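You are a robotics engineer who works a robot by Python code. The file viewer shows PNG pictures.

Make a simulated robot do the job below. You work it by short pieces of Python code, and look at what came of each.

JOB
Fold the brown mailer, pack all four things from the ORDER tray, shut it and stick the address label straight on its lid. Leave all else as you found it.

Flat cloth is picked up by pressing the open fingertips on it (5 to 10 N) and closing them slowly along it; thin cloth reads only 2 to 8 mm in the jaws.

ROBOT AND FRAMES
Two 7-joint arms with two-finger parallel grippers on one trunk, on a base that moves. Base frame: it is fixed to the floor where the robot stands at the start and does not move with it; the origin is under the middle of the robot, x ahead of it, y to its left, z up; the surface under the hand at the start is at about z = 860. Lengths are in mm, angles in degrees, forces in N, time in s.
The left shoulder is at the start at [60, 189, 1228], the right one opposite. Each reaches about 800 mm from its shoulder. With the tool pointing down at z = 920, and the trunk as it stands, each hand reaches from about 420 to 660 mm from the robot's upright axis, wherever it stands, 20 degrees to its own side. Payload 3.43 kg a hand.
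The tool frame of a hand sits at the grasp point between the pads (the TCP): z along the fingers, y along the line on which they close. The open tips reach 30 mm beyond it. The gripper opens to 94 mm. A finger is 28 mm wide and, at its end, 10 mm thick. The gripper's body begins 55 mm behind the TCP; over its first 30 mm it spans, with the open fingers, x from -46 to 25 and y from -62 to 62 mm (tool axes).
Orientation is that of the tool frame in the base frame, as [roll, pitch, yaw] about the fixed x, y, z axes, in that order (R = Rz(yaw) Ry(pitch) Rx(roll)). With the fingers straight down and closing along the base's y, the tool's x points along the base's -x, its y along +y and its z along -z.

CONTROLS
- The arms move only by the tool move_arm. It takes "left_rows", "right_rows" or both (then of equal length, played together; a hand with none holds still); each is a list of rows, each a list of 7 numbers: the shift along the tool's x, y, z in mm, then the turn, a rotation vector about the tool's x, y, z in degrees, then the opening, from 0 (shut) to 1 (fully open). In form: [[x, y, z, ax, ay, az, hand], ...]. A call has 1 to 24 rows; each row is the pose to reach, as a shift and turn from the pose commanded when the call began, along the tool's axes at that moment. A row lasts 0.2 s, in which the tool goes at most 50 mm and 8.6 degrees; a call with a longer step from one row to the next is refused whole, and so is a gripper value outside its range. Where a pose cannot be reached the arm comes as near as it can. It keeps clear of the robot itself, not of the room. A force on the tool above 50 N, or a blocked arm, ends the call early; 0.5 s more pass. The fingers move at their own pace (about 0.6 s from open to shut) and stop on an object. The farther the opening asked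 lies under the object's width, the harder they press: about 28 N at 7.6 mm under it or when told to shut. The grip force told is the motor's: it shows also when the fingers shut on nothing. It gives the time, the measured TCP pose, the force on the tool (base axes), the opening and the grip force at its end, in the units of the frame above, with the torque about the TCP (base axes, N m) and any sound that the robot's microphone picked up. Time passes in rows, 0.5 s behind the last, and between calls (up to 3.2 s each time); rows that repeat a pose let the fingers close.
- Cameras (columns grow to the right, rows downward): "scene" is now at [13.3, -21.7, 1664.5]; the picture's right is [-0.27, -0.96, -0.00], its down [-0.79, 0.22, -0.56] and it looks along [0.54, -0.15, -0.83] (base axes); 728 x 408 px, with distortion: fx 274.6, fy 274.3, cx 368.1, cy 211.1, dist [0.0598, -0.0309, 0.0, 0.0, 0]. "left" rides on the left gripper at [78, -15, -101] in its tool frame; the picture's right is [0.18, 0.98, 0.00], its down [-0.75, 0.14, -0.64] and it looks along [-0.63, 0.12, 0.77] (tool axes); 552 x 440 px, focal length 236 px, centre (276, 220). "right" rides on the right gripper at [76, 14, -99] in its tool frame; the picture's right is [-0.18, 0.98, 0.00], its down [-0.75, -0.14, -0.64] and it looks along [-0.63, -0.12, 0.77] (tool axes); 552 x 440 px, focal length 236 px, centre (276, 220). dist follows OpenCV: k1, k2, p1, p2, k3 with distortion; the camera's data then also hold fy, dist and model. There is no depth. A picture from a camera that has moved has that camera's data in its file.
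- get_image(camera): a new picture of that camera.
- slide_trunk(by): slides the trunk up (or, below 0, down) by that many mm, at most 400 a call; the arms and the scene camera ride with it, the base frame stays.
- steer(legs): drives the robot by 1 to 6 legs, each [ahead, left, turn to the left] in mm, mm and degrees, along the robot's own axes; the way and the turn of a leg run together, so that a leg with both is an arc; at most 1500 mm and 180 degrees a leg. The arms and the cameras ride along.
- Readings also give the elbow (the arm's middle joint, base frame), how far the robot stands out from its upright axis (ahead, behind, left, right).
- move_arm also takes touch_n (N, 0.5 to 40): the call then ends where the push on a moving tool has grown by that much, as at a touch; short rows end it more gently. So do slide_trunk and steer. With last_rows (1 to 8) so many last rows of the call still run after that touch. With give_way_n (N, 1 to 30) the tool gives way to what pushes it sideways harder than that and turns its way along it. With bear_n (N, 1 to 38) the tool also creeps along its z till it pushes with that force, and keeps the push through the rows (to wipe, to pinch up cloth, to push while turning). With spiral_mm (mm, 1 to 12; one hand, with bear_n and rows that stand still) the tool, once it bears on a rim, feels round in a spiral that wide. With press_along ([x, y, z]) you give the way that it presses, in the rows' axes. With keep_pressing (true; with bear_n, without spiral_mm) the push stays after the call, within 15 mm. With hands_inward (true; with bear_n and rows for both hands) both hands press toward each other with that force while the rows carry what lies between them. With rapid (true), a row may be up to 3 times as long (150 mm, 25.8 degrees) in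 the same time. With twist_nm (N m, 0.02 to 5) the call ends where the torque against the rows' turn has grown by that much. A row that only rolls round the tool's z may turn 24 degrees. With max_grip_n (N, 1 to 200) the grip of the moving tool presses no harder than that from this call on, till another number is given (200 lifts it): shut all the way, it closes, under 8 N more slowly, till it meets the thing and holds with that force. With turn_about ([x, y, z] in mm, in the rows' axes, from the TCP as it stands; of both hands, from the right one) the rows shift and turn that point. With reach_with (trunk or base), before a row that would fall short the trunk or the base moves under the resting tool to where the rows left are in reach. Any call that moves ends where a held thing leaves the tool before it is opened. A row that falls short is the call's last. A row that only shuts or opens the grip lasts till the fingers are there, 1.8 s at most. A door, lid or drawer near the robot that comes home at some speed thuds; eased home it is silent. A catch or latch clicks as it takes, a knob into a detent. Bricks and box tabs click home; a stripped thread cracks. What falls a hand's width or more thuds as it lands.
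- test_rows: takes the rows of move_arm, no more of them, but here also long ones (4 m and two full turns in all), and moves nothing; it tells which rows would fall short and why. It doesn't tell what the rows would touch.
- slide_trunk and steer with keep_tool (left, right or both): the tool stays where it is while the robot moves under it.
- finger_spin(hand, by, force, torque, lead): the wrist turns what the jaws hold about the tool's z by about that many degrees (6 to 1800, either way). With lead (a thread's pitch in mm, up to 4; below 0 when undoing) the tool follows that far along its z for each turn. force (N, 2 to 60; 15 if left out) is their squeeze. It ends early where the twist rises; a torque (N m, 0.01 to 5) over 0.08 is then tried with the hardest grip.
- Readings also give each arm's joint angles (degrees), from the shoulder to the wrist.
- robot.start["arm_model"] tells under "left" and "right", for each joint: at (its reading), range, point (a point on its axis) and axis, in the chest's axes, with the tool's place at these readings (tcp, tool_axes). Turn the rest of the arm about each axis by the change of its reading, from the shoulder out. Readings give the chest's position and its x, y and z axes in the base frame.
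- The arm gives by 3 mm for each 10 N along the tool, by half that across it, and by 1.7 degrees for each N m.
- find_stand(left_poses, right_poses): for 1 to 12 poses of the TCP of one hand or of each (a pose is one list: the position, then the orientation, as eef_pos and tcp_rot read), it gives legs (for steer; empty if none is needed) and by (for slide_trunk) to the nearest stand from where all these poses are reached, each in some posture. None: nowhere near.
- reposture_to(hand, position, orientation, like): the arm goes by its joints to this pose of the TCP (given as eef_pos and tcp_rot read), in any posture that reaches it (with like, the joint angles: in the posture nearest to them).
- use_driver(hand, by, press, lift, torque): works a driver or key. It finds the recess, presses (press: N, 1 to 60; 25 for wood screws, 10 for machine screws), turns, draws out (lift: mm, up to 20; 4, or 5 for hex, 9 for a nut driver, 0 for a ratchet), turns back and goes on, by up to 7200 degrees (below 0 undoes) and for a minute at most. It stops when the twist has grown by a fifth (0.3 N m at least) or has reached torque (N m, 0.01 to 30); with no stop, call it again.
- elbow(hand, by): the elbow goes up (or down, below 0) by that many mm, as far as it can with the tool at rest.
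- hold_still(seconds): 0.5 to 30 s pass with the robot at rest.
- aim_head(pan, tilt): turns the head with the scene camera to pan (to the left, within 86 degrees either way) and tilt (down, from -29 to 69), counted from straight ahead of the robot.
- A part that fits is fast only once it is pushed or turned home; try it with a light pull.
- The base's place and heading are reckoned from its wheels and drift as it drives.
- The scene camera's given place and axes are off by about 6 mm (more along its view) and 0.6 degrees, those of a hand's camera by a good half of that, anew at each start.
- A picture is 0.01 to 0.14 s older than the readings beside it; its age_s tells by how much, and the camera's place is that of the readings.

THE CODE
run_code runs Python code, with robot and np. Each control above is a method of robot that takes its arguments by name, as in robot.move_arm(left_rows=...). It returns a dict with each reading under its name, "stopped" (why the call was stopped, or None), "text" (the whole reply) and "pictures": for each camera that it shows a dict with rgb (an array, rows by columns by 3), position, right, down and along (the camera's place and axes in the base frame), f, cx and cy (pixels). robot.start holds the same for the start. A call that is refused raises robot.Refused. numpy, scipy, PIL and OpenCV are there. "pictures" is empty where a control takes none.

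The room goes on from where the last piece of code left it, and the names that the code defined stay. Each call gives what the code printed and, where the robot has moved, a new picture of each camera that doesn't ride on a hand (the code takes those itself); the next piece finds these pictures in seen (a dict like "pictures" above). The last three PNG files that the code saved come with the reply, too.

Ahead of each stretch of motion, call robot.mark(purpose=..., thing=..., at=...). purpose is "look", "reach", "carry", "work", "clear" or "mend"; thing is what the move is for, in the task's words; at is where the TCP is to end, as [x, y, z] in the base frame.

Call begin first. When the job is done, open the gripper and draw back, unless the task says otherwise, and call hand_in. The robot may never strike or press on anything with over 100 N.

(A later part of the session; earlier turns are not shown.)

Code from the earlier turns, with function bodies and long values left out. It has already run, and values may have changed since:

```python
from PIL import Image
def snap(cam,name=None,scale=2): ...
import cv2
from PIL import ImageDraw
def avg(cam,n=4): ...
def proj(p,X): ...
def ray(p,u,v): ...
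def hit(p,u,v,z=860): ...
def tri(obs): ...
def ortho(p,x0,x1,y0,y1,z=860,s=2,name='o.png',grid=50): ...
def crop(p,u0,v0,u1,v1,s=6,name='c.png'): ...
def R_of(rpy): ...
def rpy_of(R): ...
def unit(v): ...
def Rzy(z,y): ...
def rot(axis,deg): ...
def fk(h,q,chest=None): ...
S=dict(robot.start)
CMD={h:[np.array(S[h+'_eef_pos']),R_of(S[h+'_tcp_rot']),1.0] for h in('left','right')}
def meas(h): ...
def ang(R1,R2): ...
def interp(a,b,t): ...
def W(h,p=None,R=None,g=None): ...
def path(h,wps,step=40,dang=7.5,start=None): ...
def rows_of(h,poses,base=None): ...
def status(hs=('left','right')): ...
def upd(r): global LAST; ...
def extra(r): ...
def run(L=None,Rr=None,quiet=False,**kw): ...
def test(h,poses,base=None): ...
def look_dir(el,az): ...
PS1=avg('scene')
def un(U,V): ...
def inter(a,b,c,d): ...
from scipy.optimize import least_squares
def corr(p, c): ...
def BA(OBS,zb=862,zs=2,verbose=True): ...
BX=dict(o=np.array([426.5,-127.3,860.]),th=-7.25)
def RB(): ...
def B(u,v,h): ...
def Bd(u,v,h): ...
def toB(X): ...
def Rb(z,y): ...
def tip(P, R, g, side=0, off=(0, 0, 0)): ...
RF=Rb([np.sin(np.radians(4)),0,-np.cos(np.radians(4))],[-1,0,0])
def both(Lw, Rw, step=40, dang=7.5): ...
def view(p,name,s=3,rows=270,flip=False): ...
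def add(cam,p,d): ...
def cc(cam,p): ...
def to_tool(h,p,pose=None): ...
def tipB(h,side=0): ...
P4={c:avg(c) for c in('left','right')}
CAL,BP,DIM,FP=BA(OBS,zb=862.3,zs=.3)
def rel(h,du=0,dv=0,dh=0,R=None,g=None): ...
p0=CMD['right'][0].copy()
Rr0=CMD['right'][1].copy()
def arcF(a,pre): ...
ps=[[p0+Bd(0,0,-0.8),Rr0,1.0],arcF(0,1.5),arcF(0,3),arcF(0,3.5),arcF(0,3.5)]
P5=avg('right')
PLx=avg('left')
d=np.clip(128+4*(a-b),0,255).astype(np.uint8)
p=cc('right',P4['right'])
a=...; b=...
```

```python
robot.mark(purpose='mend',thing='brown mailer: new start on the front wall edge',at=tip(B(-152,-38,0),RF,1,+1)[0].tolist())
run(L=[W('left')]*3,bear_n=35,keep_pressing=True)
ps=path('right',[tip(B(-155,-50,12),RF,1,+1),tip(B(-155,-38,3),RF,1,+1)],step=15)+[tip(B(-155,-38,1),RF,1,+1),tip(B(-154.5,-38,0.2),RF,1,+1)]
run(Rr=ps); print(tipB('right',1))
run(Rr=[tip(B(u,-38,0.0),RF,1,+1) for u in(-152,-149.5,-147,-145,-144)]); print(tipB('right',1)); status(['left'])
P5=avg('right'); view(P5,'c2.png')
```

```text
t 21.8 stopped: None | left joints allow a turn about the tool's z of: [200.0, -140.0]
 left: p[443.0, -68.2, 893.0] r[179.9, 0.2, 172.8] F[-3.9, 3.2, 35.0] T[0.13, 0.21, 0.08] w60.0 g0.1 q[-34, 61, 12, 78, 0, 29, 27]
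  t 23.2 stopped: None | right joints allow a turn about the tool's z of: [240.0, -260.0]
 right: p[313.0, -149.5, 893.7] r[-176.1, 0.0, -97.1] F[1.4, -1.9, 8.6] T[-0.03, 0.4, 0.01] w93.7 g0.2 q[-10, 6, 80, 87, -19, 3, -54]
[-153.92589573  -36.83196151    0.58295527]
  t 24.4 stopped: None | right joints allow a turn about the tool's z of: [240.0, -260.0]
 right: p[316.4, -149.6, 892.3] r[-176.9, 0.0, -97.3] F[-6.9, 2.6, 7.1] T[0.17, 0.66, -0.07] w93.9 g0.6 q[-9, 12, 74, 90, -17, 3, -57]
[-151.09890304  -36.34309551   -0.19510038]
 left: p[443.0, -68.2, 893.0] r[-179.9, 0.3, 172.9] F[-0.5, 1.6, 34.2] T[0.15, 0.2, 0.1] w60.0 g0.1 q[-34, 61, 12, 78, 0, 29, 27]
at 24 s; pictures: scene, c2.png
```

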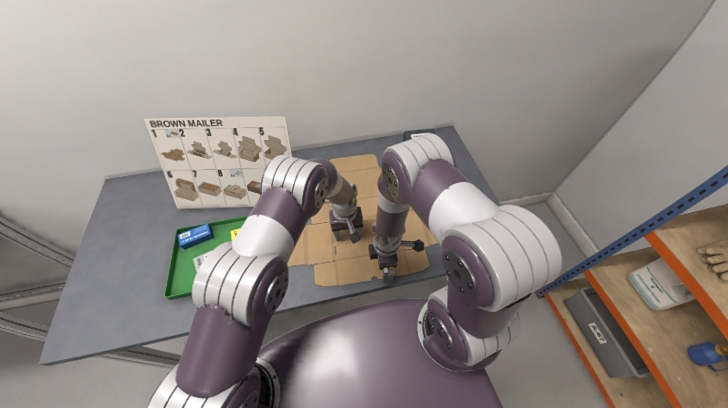

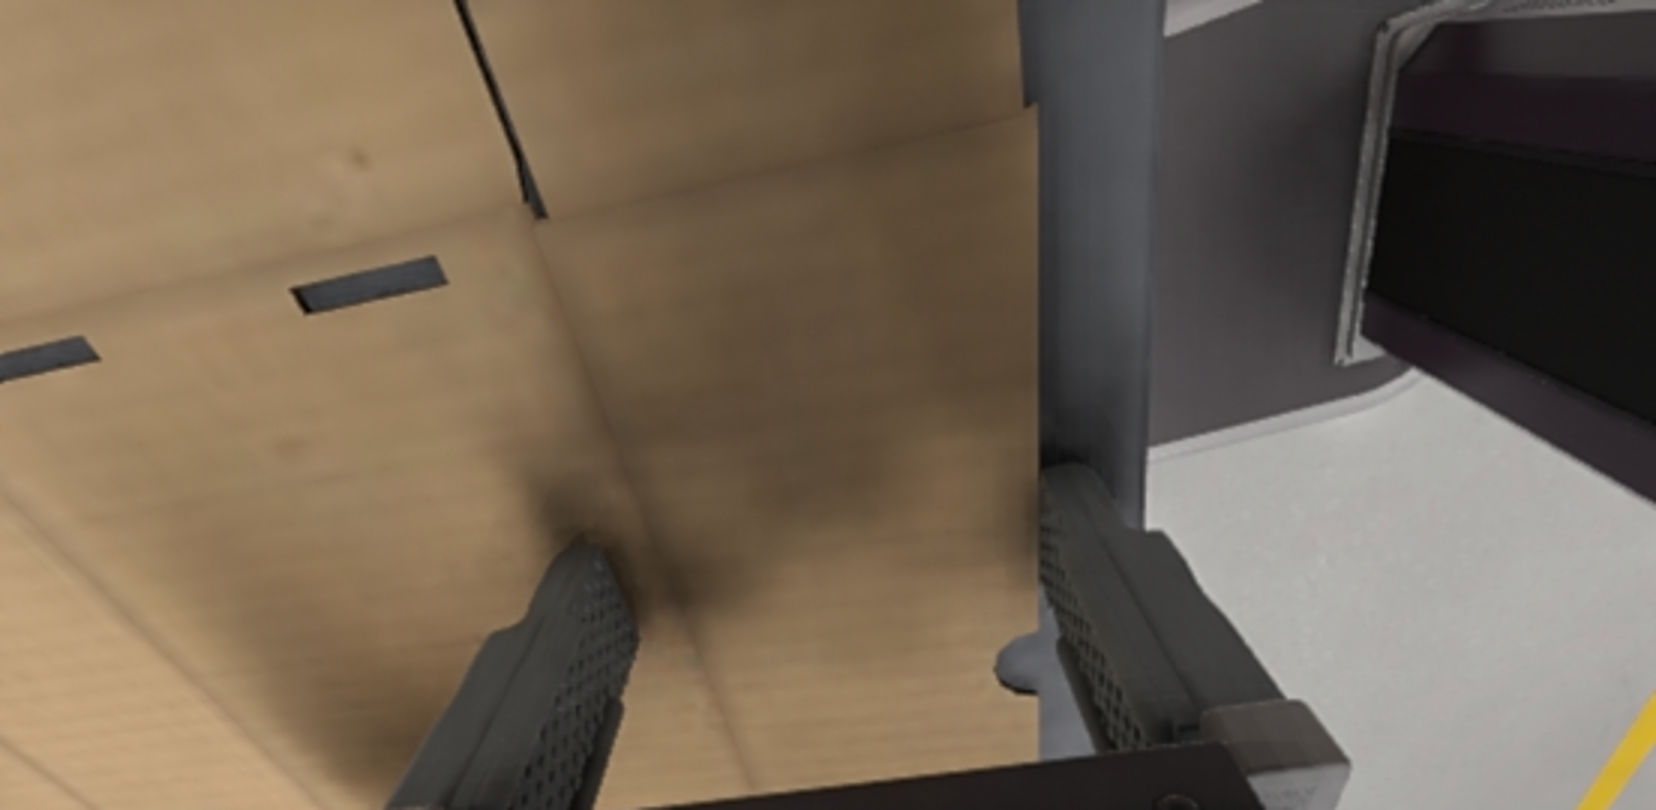

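```python
def arcF(a,r,v=-38,R=None,dh=0): return tip(B(-70.5-r*np.cos(np.radians(a)),v,dh+r*np.sin(np.radians(a))),RF if R is None else R,1,+1)
robot.mark(purpose='work',thing='brown mailer: fold the front wall up',at=arcF(30,72,-45)[0].tolist())
run(Rr=[arcF(0,71.5),arcF(1,70),arcF(4,70),arcF(9,70),arcF(15,70),arcF(22,70.5),arcF(30,71.5)]); print(tipB('right',1)); status(['left'])
P5=avg('right'); view(P5,'c2.png'); view(avg('left'),'c1.png')
```

```text
t 26.2 stopped: None | right joints allow a turn about the tool's z of: [210.0, -130.0]
 right: p[327.2, -153.1, 927.4] r[-177.0, -0.3, -96.7] F[-11.3, -0.4, 0.7] T[0.0, 0.37, 0.2] w93.9 g0.7 q[-8, 11, 62, 99, -12, 5, -63]
[-139.99410056  -39.08668324   34.98438516]
 left: p[442.9, -69.7, 891.7] r[179.9, 0.5, 173.2] F[2.2, 3.1, 33.4] T[0.17, 0.1, 0.32] w60.3 g0.0 q[-34, 61, 12, 77, 0, 29, 27]
at 26 s; pictures: scene, c2.png, c1.png
```

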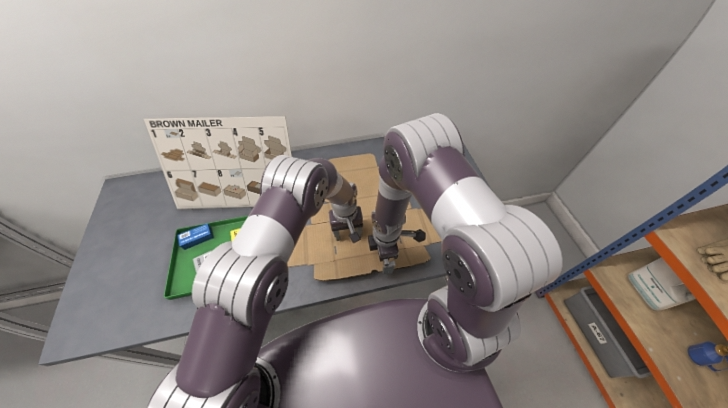

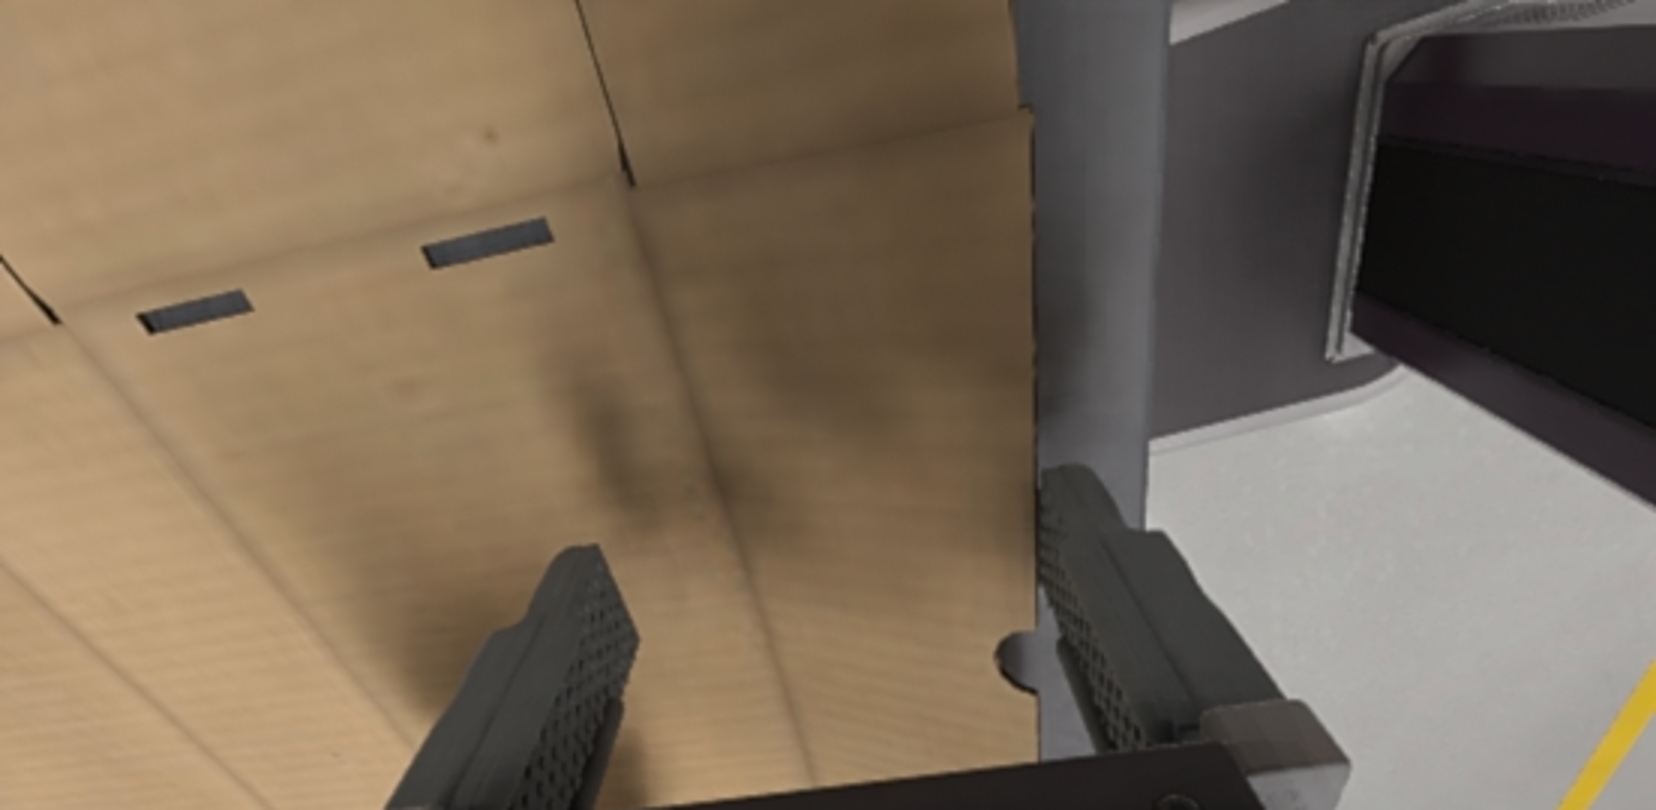

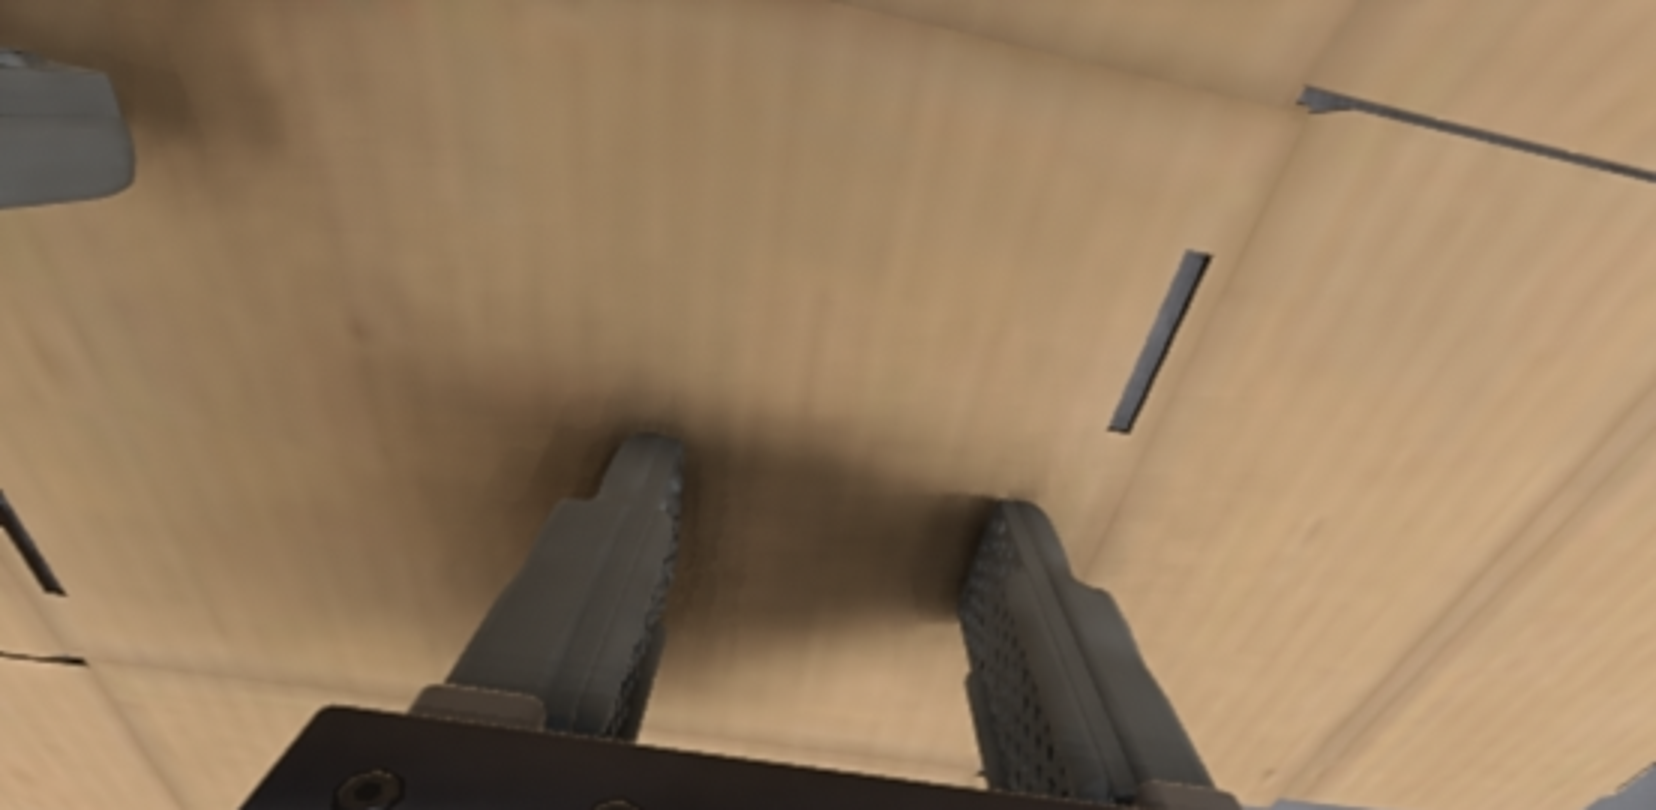

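```python
def RFl(l): return rot(Bd(1,0,0),l)@RF   # lean the hand's body to the right (-v)
print(toB(BX['o']+RFl(15)[:,2]))
ps=[]
for a,o,l in[(34,10,0),(42,9,0),(50,7.5,2),(58,6,5)]:
    ps.append(tip(B(-70.5-80*np.cos(np.radians(a))+o,-38,80*np.sin(np.radians(a))-1.5),RFl(l),1,+1))
for u,h,v,l in[(-98,67,-40,9),(-88,67,-43,13),(-78,67,-46,16),(-68,67,-48,16),(-58,66,-50,16),(-50,65,-50,16),(-50,65,-50,16),(-50,65,-50,16),(-50,65,-50,16)]:
    ps.append(tip(B(u,v,h),RFl(l),1,+1))
test('right',ps)
run(Rr=ps); print(tipB('right',1)); status(['left'])
P5=avg('right'); view(P5,'c2.png'); view(avg('left'),'c1.png')
```

```text
[ 0.06975645  0.25824737 -0.96355712]
every row is in reach
  t 28.8 stopped: None | right joints allow a turn about the tool's z of: [330.0, -60.0]
 right: p[411.7, -182.8, 956.4] r[-176.3, 16.1, -97.3] F[-4.0, 2.9, 1.2] T[0.13, 0.13, -0.1] w93.9 g0.1 q[8, 10, 68, 77, 38, 27, -125]
[-52.0100544  -48.02242941  64.72574342]
 left: p[443.0, -69.7, 891.7] r[179.9, 0.4, 173.2] F[1.3, 2.0, 34.7] T[0.23, 0.11, 0.32] w60.3 g0.0 q[-34, 61, 12, 78, 0, 29, 27]
at 29 s; pictures: scene, c2.png, c1.png
```

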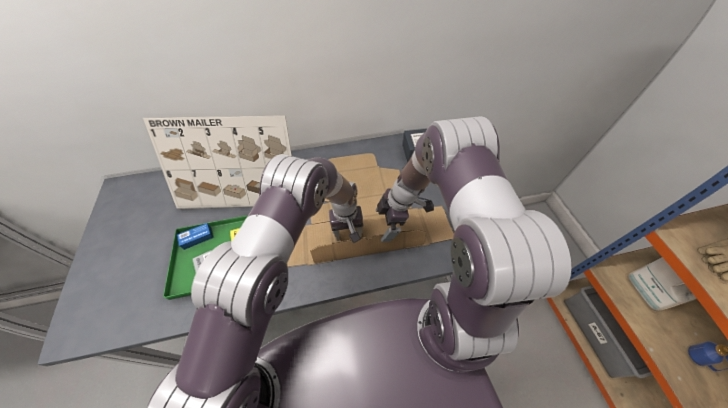

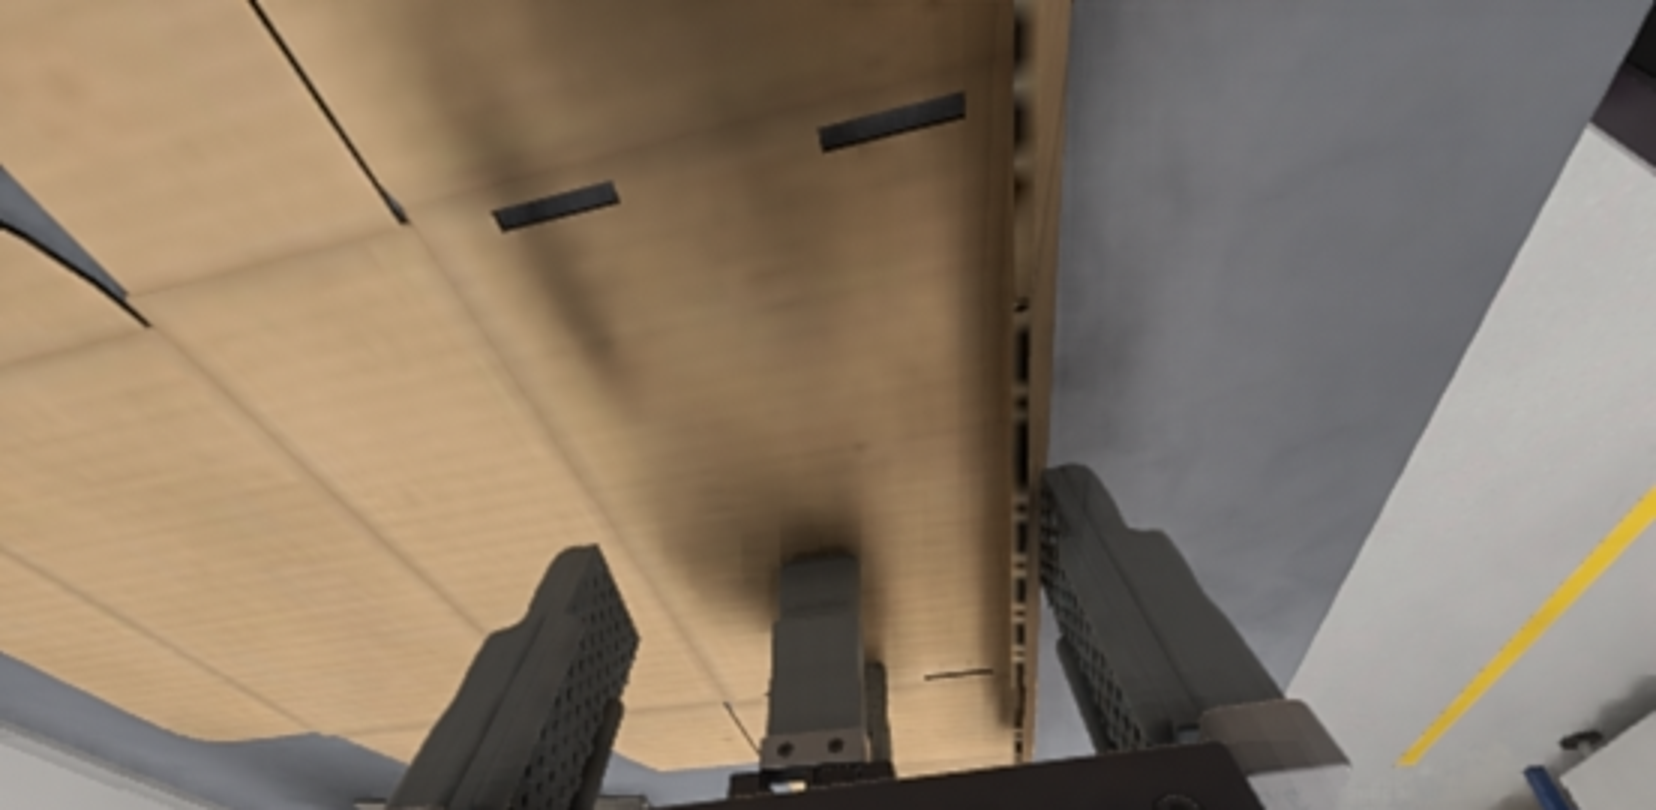

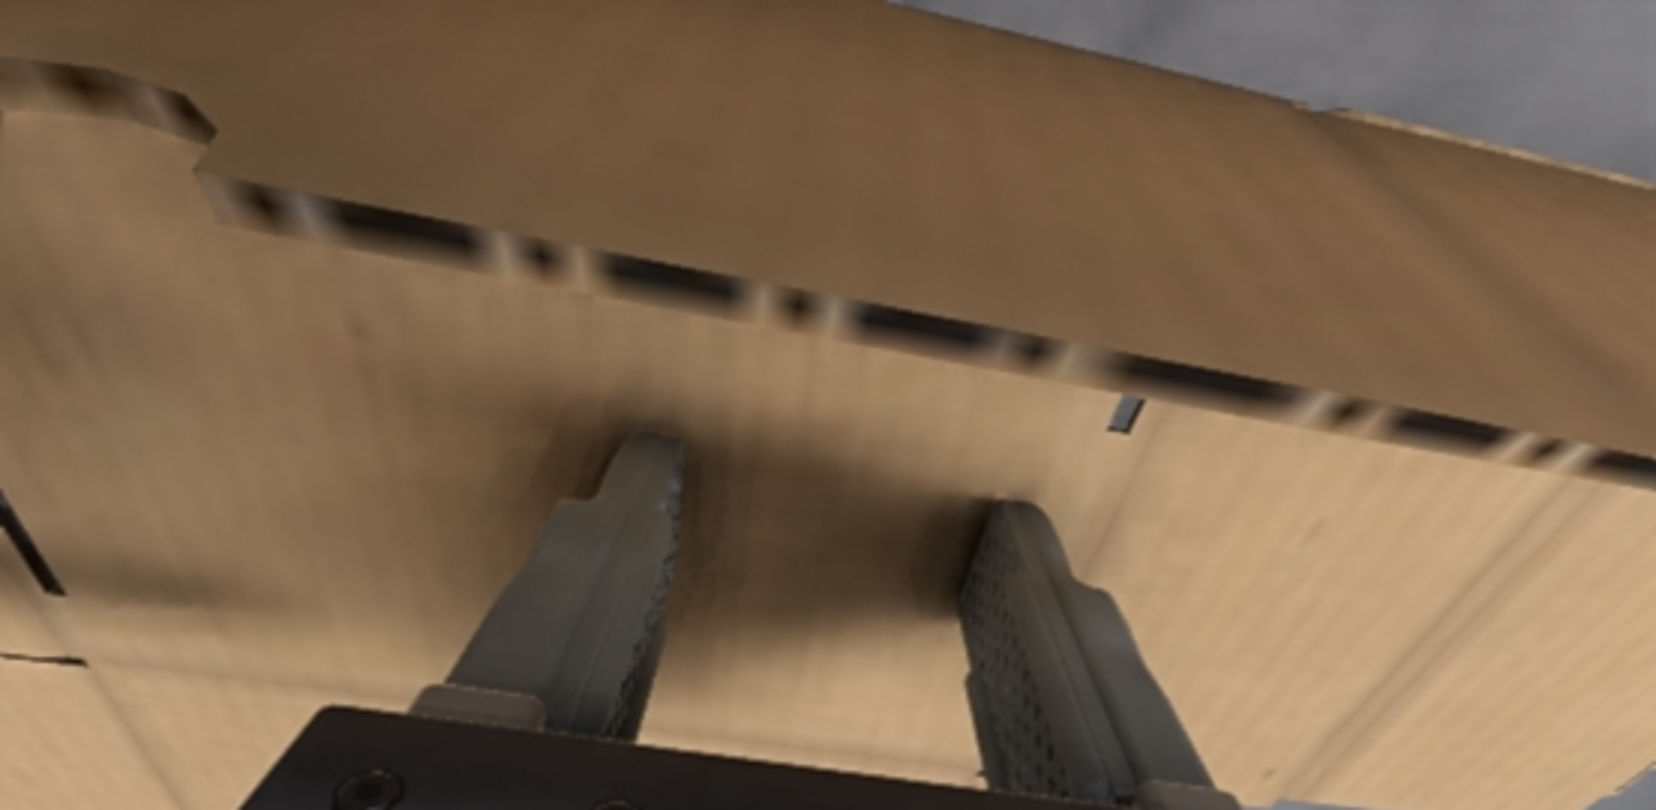

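```python
PL106=avg('left')
run(Rr=path('right',[tip(B(-104,-50,66),RFl(16),1,+1)],step=12))
PLr=avg('left'); PRr=avg('right')
view(PLr,'c1.png'); view(PRr,'c2.png')
def orthoB(p,u0,u1,v0,v1,h=2.4,s=2,name='o.png',grid=20,o=None,th=None):
    o=BX['o'] if o is None else o; Rz=RB() if th is None else rot([0,0,1],th)
    us=u1-np.arange(int((u1-u0)*s))/s; vs=v1-np.arange(int((v1-v0)*s))/s
    U,V=np.meshgrid(us,vs,indexing='ij'); X=np.stack([U,V,np.full_like(U,h)],-1)@Rz.T+o
    uv=proj(p,X).astype(np.float32)
    im=Image.fromarray(cv2.remap(p['rgb'],uv[...,0],uv[...,1],cv2.INTER_CUBIC)); d=ImageDraw.Draw(im,'RGBA')
    if grid:
        for x in range(int(np.ceil(u0/grid)*grid),int(u1)+1,grid):
            d.line([(0,(u1-x)*s),(im.width,(u1-x)*s)],fill=(0,255,255,50)); d.text((2,(u1-x)*s),str(x),fill=(255,255,0,255))
        for y in range(int(np.ceil(v0/grid)*grid),int(v1)+1,grid):
            d.line([((v1-y)*s,0),((v1-y)*s,im.height)],fill=(0,255,255,50)); d.text(((v1-y)*s+2,2),str(y),fill=(255,255,0,255))
    im.save(name); return im
orthoB(cc('scene',PS1),-170,400,-310,310,s=2.4,name='c3.png',o=np.array([BP[0],BP[1],860]),th=BP[2])
```

```text
t 30.9 stopped: None | right joints allow a turn about the tool's z of: [360.0, -50.0]
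 right: p[360.8, -178.7, 958.3] r[-176.0, 16.0, -97.1] F[-1.4, 0.2, 0.4] T[0.06, 0.07, 0.04] w93.9 g0.0 q[9, -2, 76, 85, 44, 23, -133]
at 31 s; pictures: scene, c1.png, c2.png, c3.png
```

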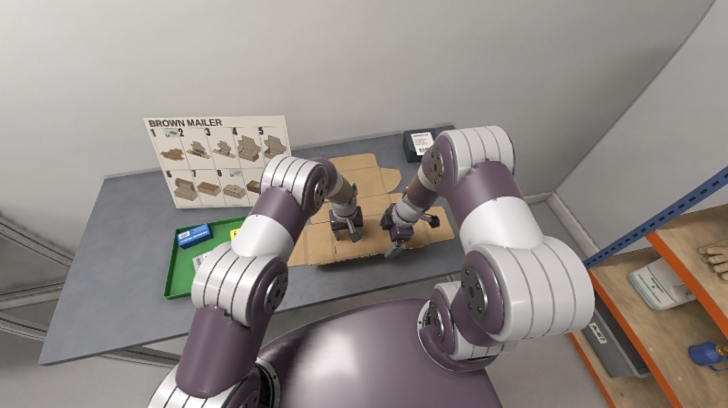

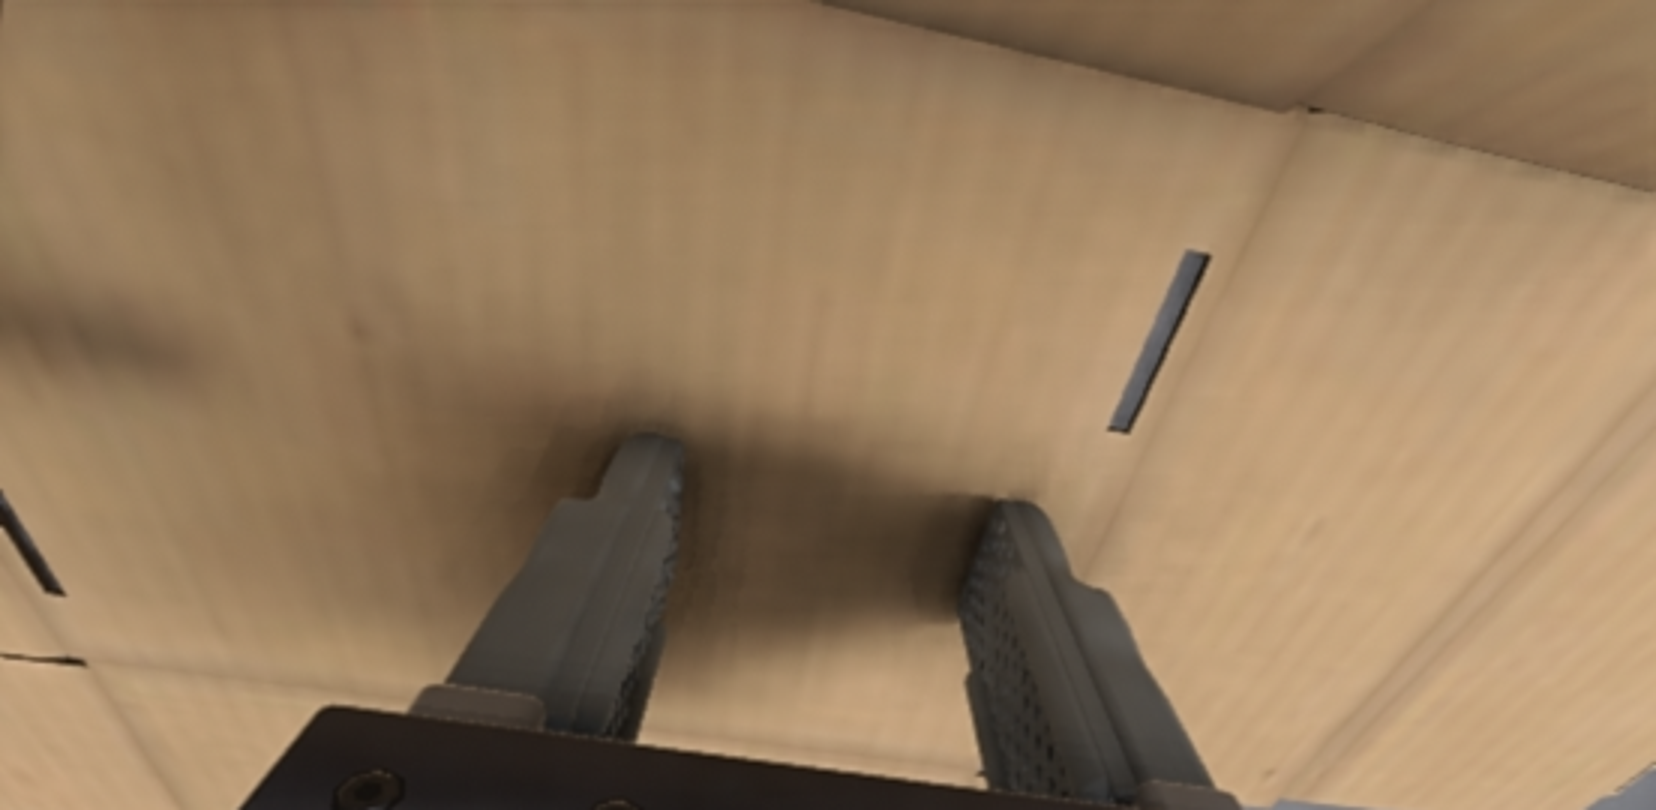

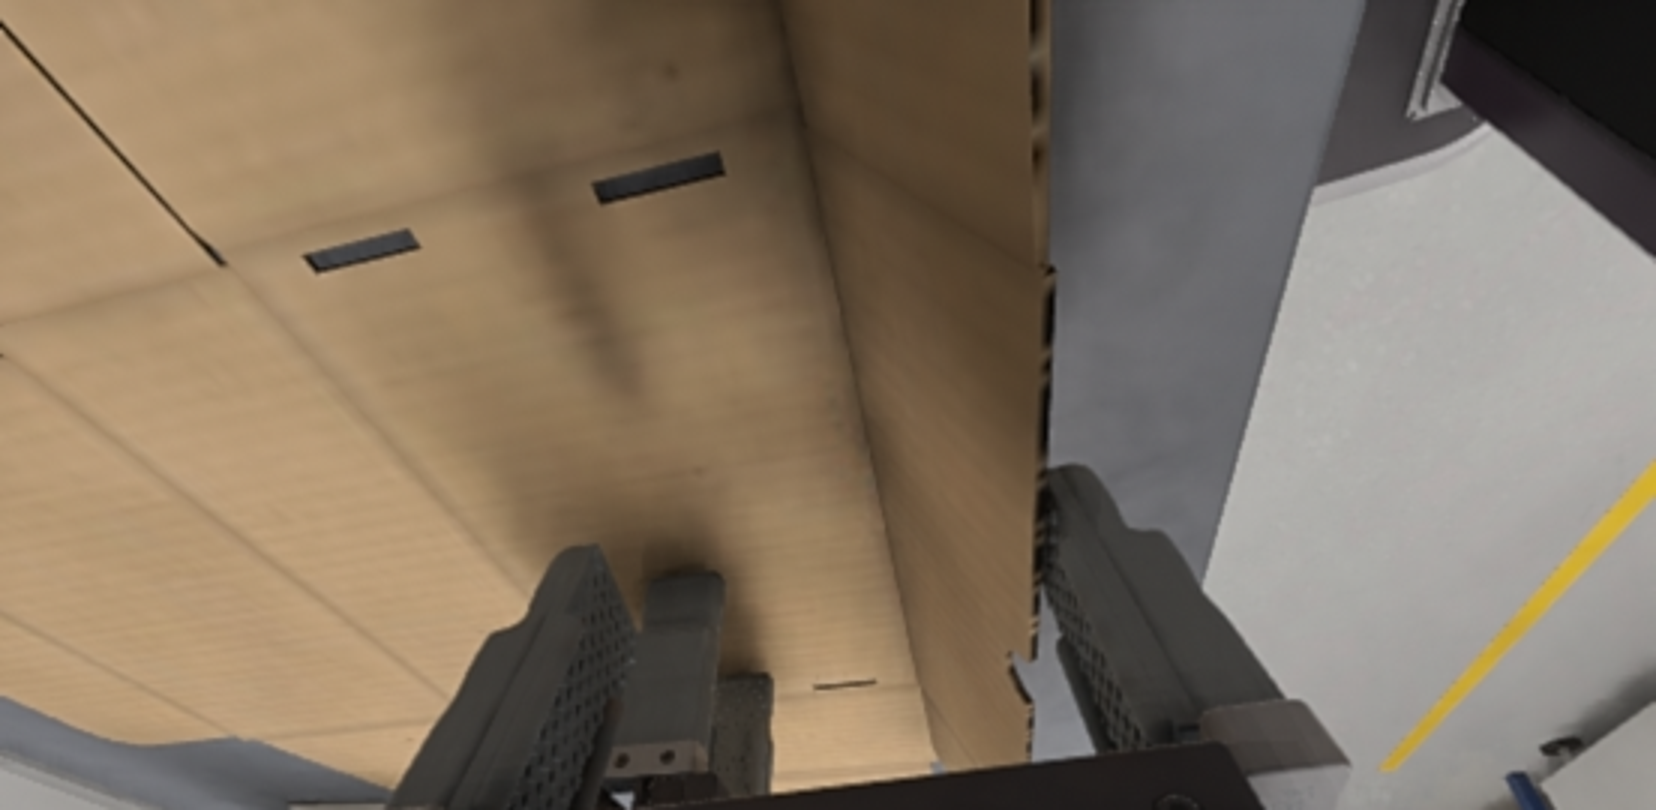

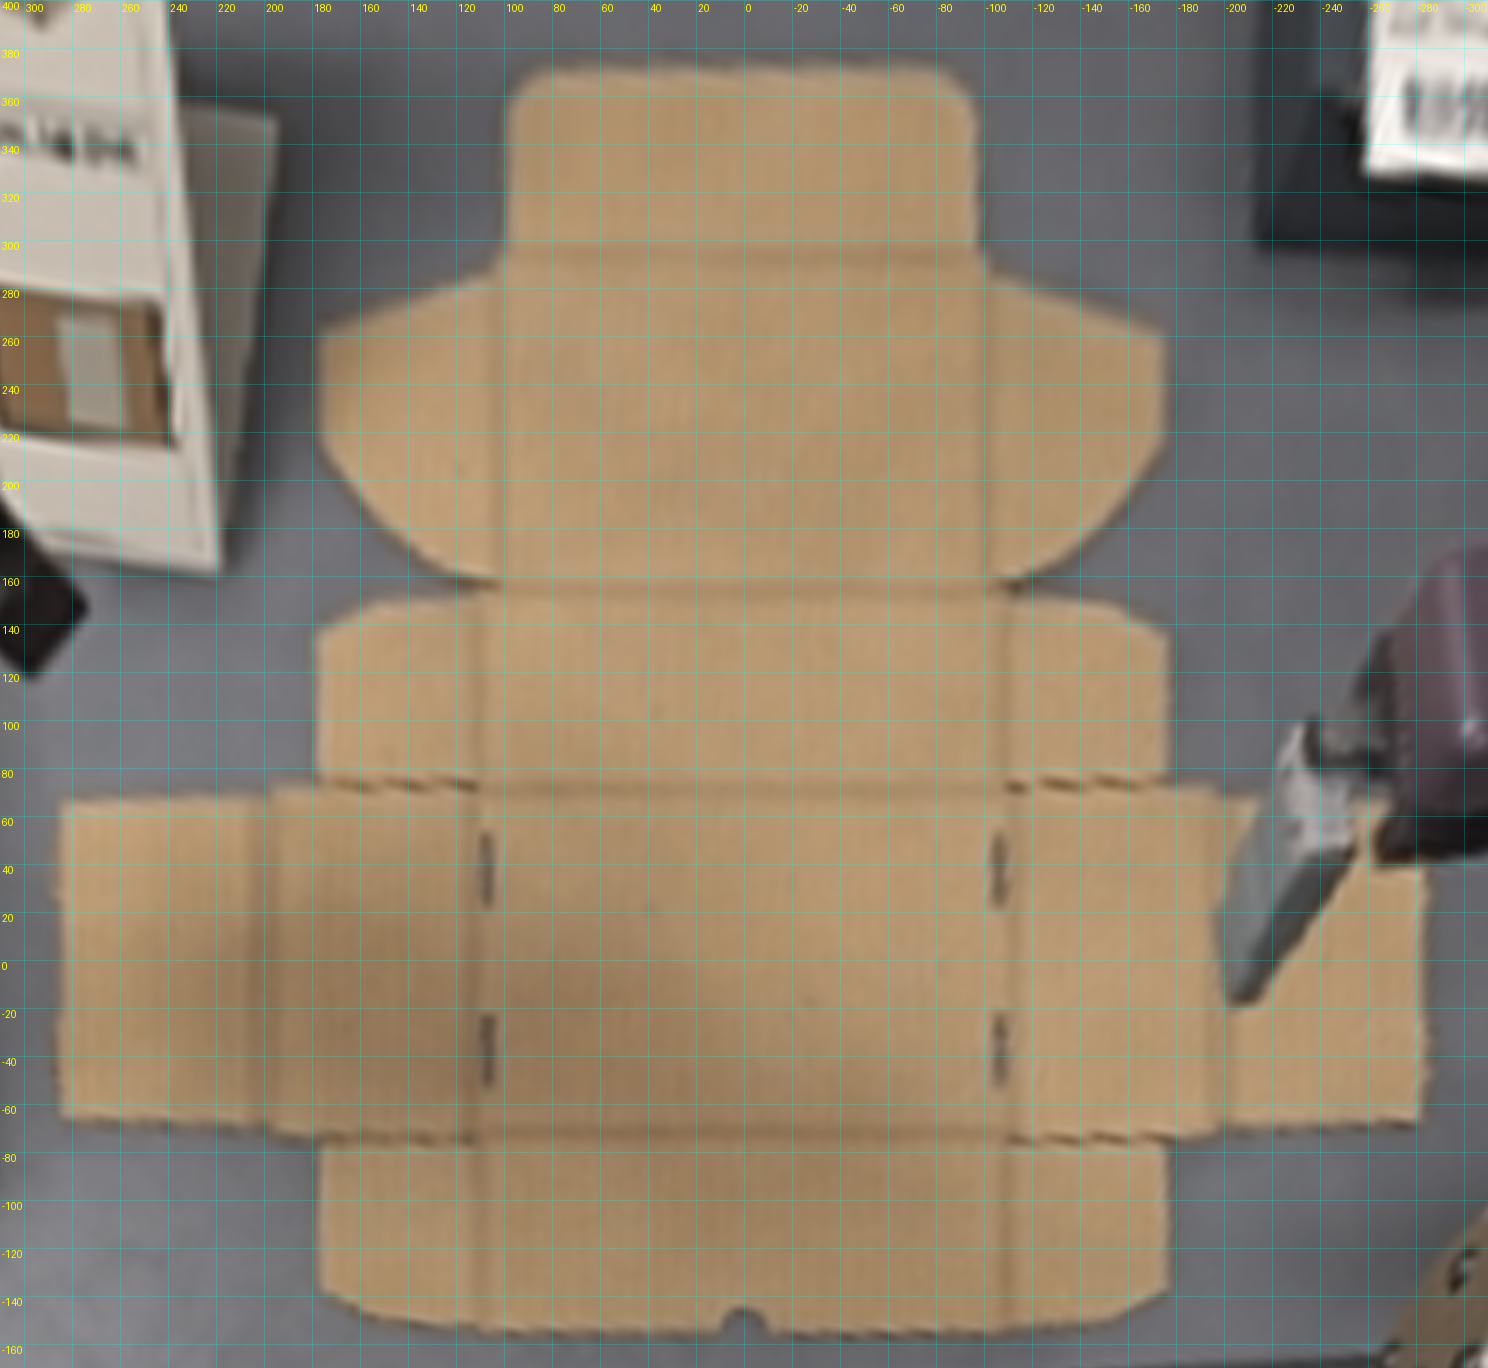

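```python
# fold model: flat (u,v) outline, hinge lines at mid thickness
HZ=1.2
def hingeT(p,ax,deg):
    R=rot(ax,deg); p=np.array([p[0],p[1],HZ]); T=np.eye(4); T[:3,:3]=R; T[:3,3]=p-R@p; return T
def panels(A):
    g=lambda k:A.get(k,0); I=np.eye(4); out={}
    out['base']=(I,[(-71,-112.5),(-71,112.5),(71,112.5),(71,-112.5)])
    TF=hingeT((-71,0),(0,1,0),g('F')); out['F']=(TF,[(-71,-109.5),(-71,109.5),(-153.4,109.5),(-153.4,10.7),(-144,0),(-153.4,-10.7),(-153.4,-109.5)])
    TB=hingeT((71,0),(0,-1,0),g('B')); out['B']=(TB,[(71,-109.5),(71,109.5),(154.4,109.5),(154.4,-109.5)])
    TL=TB@hingeT((154.4,0),(0,-1,0),g('lid')); out['lid']=(TL,[(154.4,-102),(154.4,102),(293,102),(293,-102)])
    out['tuck']=(TL@hingeT((293,0),(0,-1,0),g('tuck')),[(293,-98),(293,98),(355,98),(367,91),(372,78),(372,-78),(367,-91),(355,-98)])
    for n,s in(('L',1),('R',-1)):
        ax=(s,0,0)
        ear=[(74.5,109.5),(74.5,172),(76.8,176.8),(135.4,176.8),(148.8,152.2),(152,109.5)]
        out['eF'+n]=(TF@hingeT((0,s*109.5),ax,g('eF'+n)),[(-u,s*v) for u,v in ear])
        out['eB'+n]=(TB@hingeT((0,s*109.5),ax,g('eB'+n)),[(u,s*v) for u,v in ear])
        out['d'+n]=(TL@hingeT((0,s*102),ax,g('d'+n)),[(u,s*v) for u,v in[(156,102),(160,122),(172,141),(192,161),(216,176),(262,176),(287,102)]])
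        TO=hingeT((0,s*112.5),ax,g('o'+n)); out['o'+n]=(TO,[(-72.5,s*112.5),(72.5,s*112.5),(72.5,s*196.3),(-72.5,s*196.3)])
        TS=TO@hingeT((0,s*196.3),ax,g('s'+n)); out['s'+n]=(TS,[(-69,s*196.3),(69,s*196.3),(69,s*202.5),(-69,s*202.5)])
        out['i'+n]=(TS@hingeT((0,s*202.5),ax,g('i'+n)),[(-69,s*202.5),(69,s*202.5),(65,s*283.2),(-65,s*283.2)])
    return out
def ppt(A,k,u,v,h=HZ): return (panels(A)[k][0]@np.array([u,v,h,1]))[:3]
def overlay(cam,p,A,name,s=3,box=None,keys=None,flip=False):
    q=cc(cam,p); box=box or ((0,0,552,270) if cam!='scene' else (230,100,500,320))
    im=Image.fromarray(p['rgb'][box[1]:box[3],box[0]:box[2]]); im=im.resize((im.width*s,im.height*s),Image.BICUBIC); d=ImageDraw.Draw(im)
    for k,(T,poly) in panels(A).items():
        if keys and k not in keys: continue
        X=np.array([B(*(T@np.array([u,v,HZ,1]))[:3]) for u,v in poly+poly[:1]])
        for a,b in zip(X[:-1],X[1:]):
            L=a+(b-a)*np.linspace(0,1,12)[:,None]; L=L[(L-q['position'])@q['along']>15]
            if len(L)>1: d.line([tuple(x) for x in (proj(q,L)-box[:2]+.5)*s-.5],fill=(255,0,0))
    if flip: im=im.rotate(180)
    im.save(name); return im
def px(U,V,s=3,o=(0,0)): return (o[0]+(U+.5)/s-.5,o[1]+(V+.5)/s-.5)
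def fit(obs,A,free,pose=False):
    # obs: (cam,pic,panel,(u,v[,h]),(col,row))
    o0=BX['o'].copy(); t0=BX['th']
    def res(x):
        A2=dict(A); A2.update(zip(free,x)); 
        if pose: BX['o']=o0+[x[-3],x[-2],0]; BX['th']=t0+x[-1]
        return np.concatenate([proj(cc(c,p),B(*ppt(A2,k,*f)))-uv for c,p,k,f,uv in obs])
    s=least_squares(res,[A.get(k,0) for k in free]+([0,0,0] if pose else [])); r=res(s.x)
    A.update(zip(free,map(float,s.x))); print({k:round(A[k],1) for k in free},'pose',BX['o'].round(1),round(BX['th'],2),'res',r.round(1)); return A
r=robot.hold_still(seconds=1); upd(r); status(['right'])
run(Rr=path('right',[tip(B(-122,-50,62),RFl(16),1,+1),tip(B(-140,-50,54),RFl(16),1,+1)],step=12))
PRr2=avg('right'); ANG={'F':50}
fit([('right',PRr,'base',(-52.1,-106.7,2.4),px(722,164)),('right',PRr,'base',(52.1,-106.7,2.4),px(310,263)),('left',PLr,'base',(-52.1,106.7,2.4),px(1199,253)),('left',PLr,'base',(-23.1,106.7,2.4),px(1119,432)),('right',PRr,'F',(-153.4,-109.5),px(1049,268))],ANG,['F'],pose=True)
overlay('right',PRr2,ANG,'c2.png')
```

```text
right: p[360.9, -178.8, 958.2] r[-176.0, 16.0, -97.1] F[-1.1, -0.6, 1.5] T[0.08, 0.08, 0.02] w93.9 g0.1 q[9, -2, 76, 85, 44, 23, -133]
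  t 33.1 stopped: None | right joints allow a turn about the tool's z of: [360.0, -40.0]
 right: p[324.9, -173.9, 944.8] r[-175.8, 16.1, -97.1] F[0.6, 0.2, -0.5] T[0.0, 0.0, -0.04] w93.9 g0.2 q[9, -8, 84, 88, 53, 20, -142]
{'F': 62.8} pose [ 432.4 -126.8  860. ] -6.23 res [-0.3 -1.4 -0.1 -0.6  1.1  0.8  1.  -0.  -0.1 -0.3]
at 33 s; pictures: scene, c2.png
```

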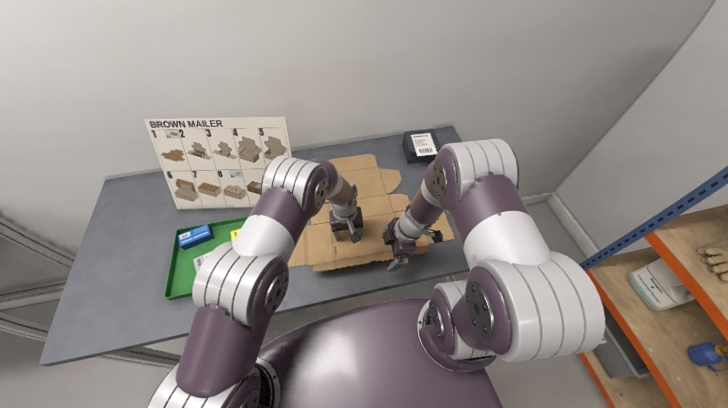

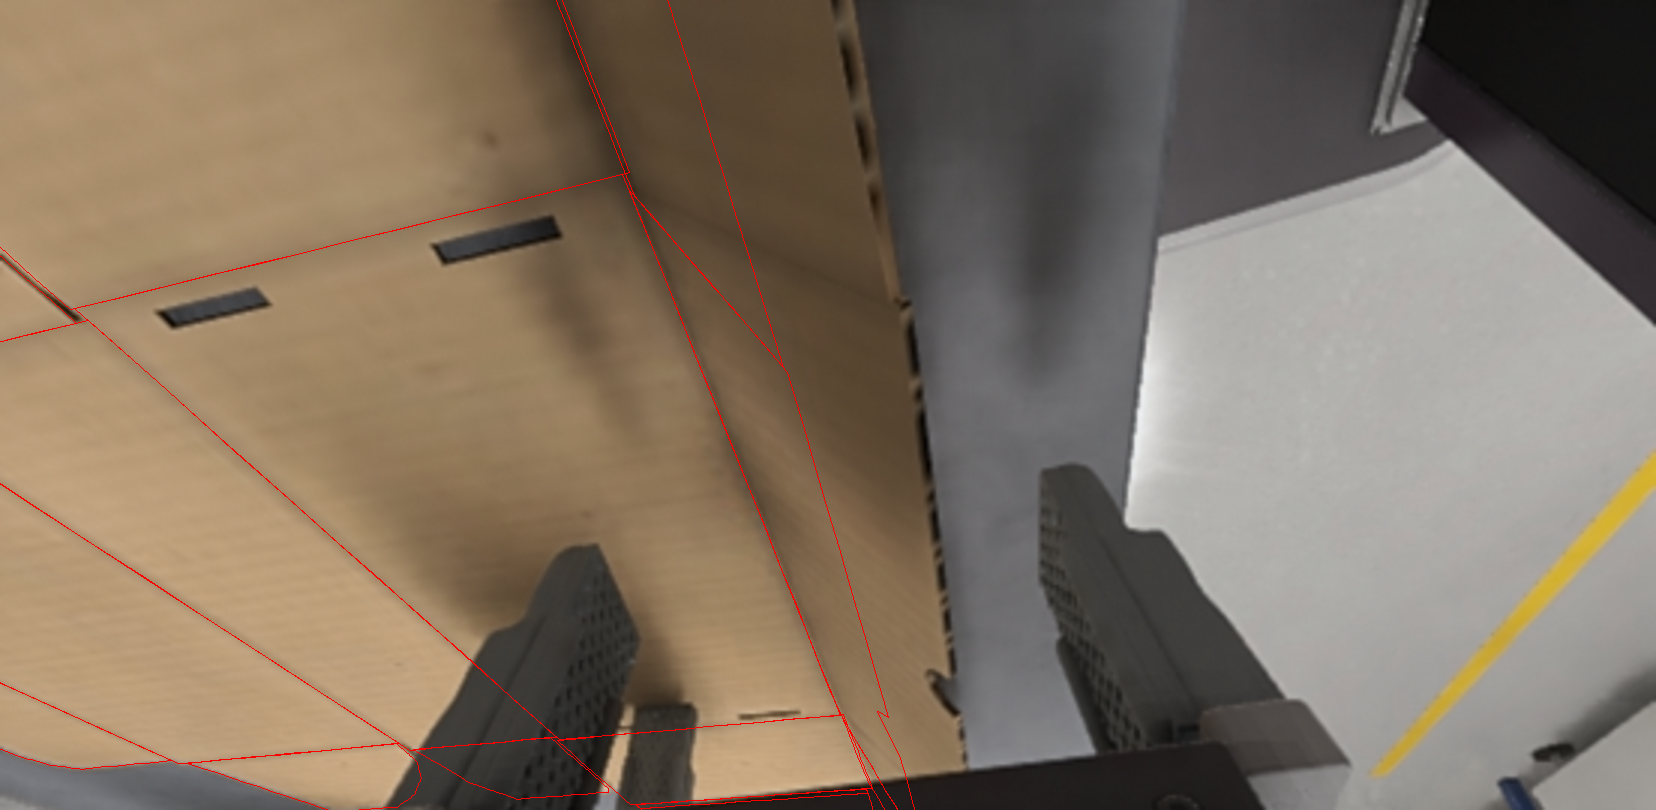

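```python
fit([('right',PRr2,'F',(-153.4,-109.5),px(906,301))],ANG,['F'])
A2={'F':100}
fit([('right',P5,'F',(-153.4,-109.5),px(1022,305))],A2,['F'])
fit([('left',PL106,'F',(-153.4,10.7),px(207,195))],A2,['F'])
r=robot.hold_still(seconds=3); upd(r); status(['right'])
PRr3=avg('right'); overlay('right',PRr3,ANG,'c2.png')
```

```text
{'F': 48.4} pose [ 432.4 -126.8  860. ] -6.23 res [0.3 0.5]
{'F': 102.9} pose [ 432.4 -126.8  860. ] -6.23 res [0.2 2.4]
{'F': 103.1} pose [ 432.4 -126.8  860. ] -6.23 res [-2.6  1.3]
 right: p[325.1, -173.9, 944.9] r[-175.9, 15.9, -97.0] F[-0.4, -0.5, -0.5] T[-0.03, -0.02, 0.0] w93.9 g0.1 q[9, -8, 84, 88, 53, 20, -142]
at 36 s; pictures: scene, c2.png
```

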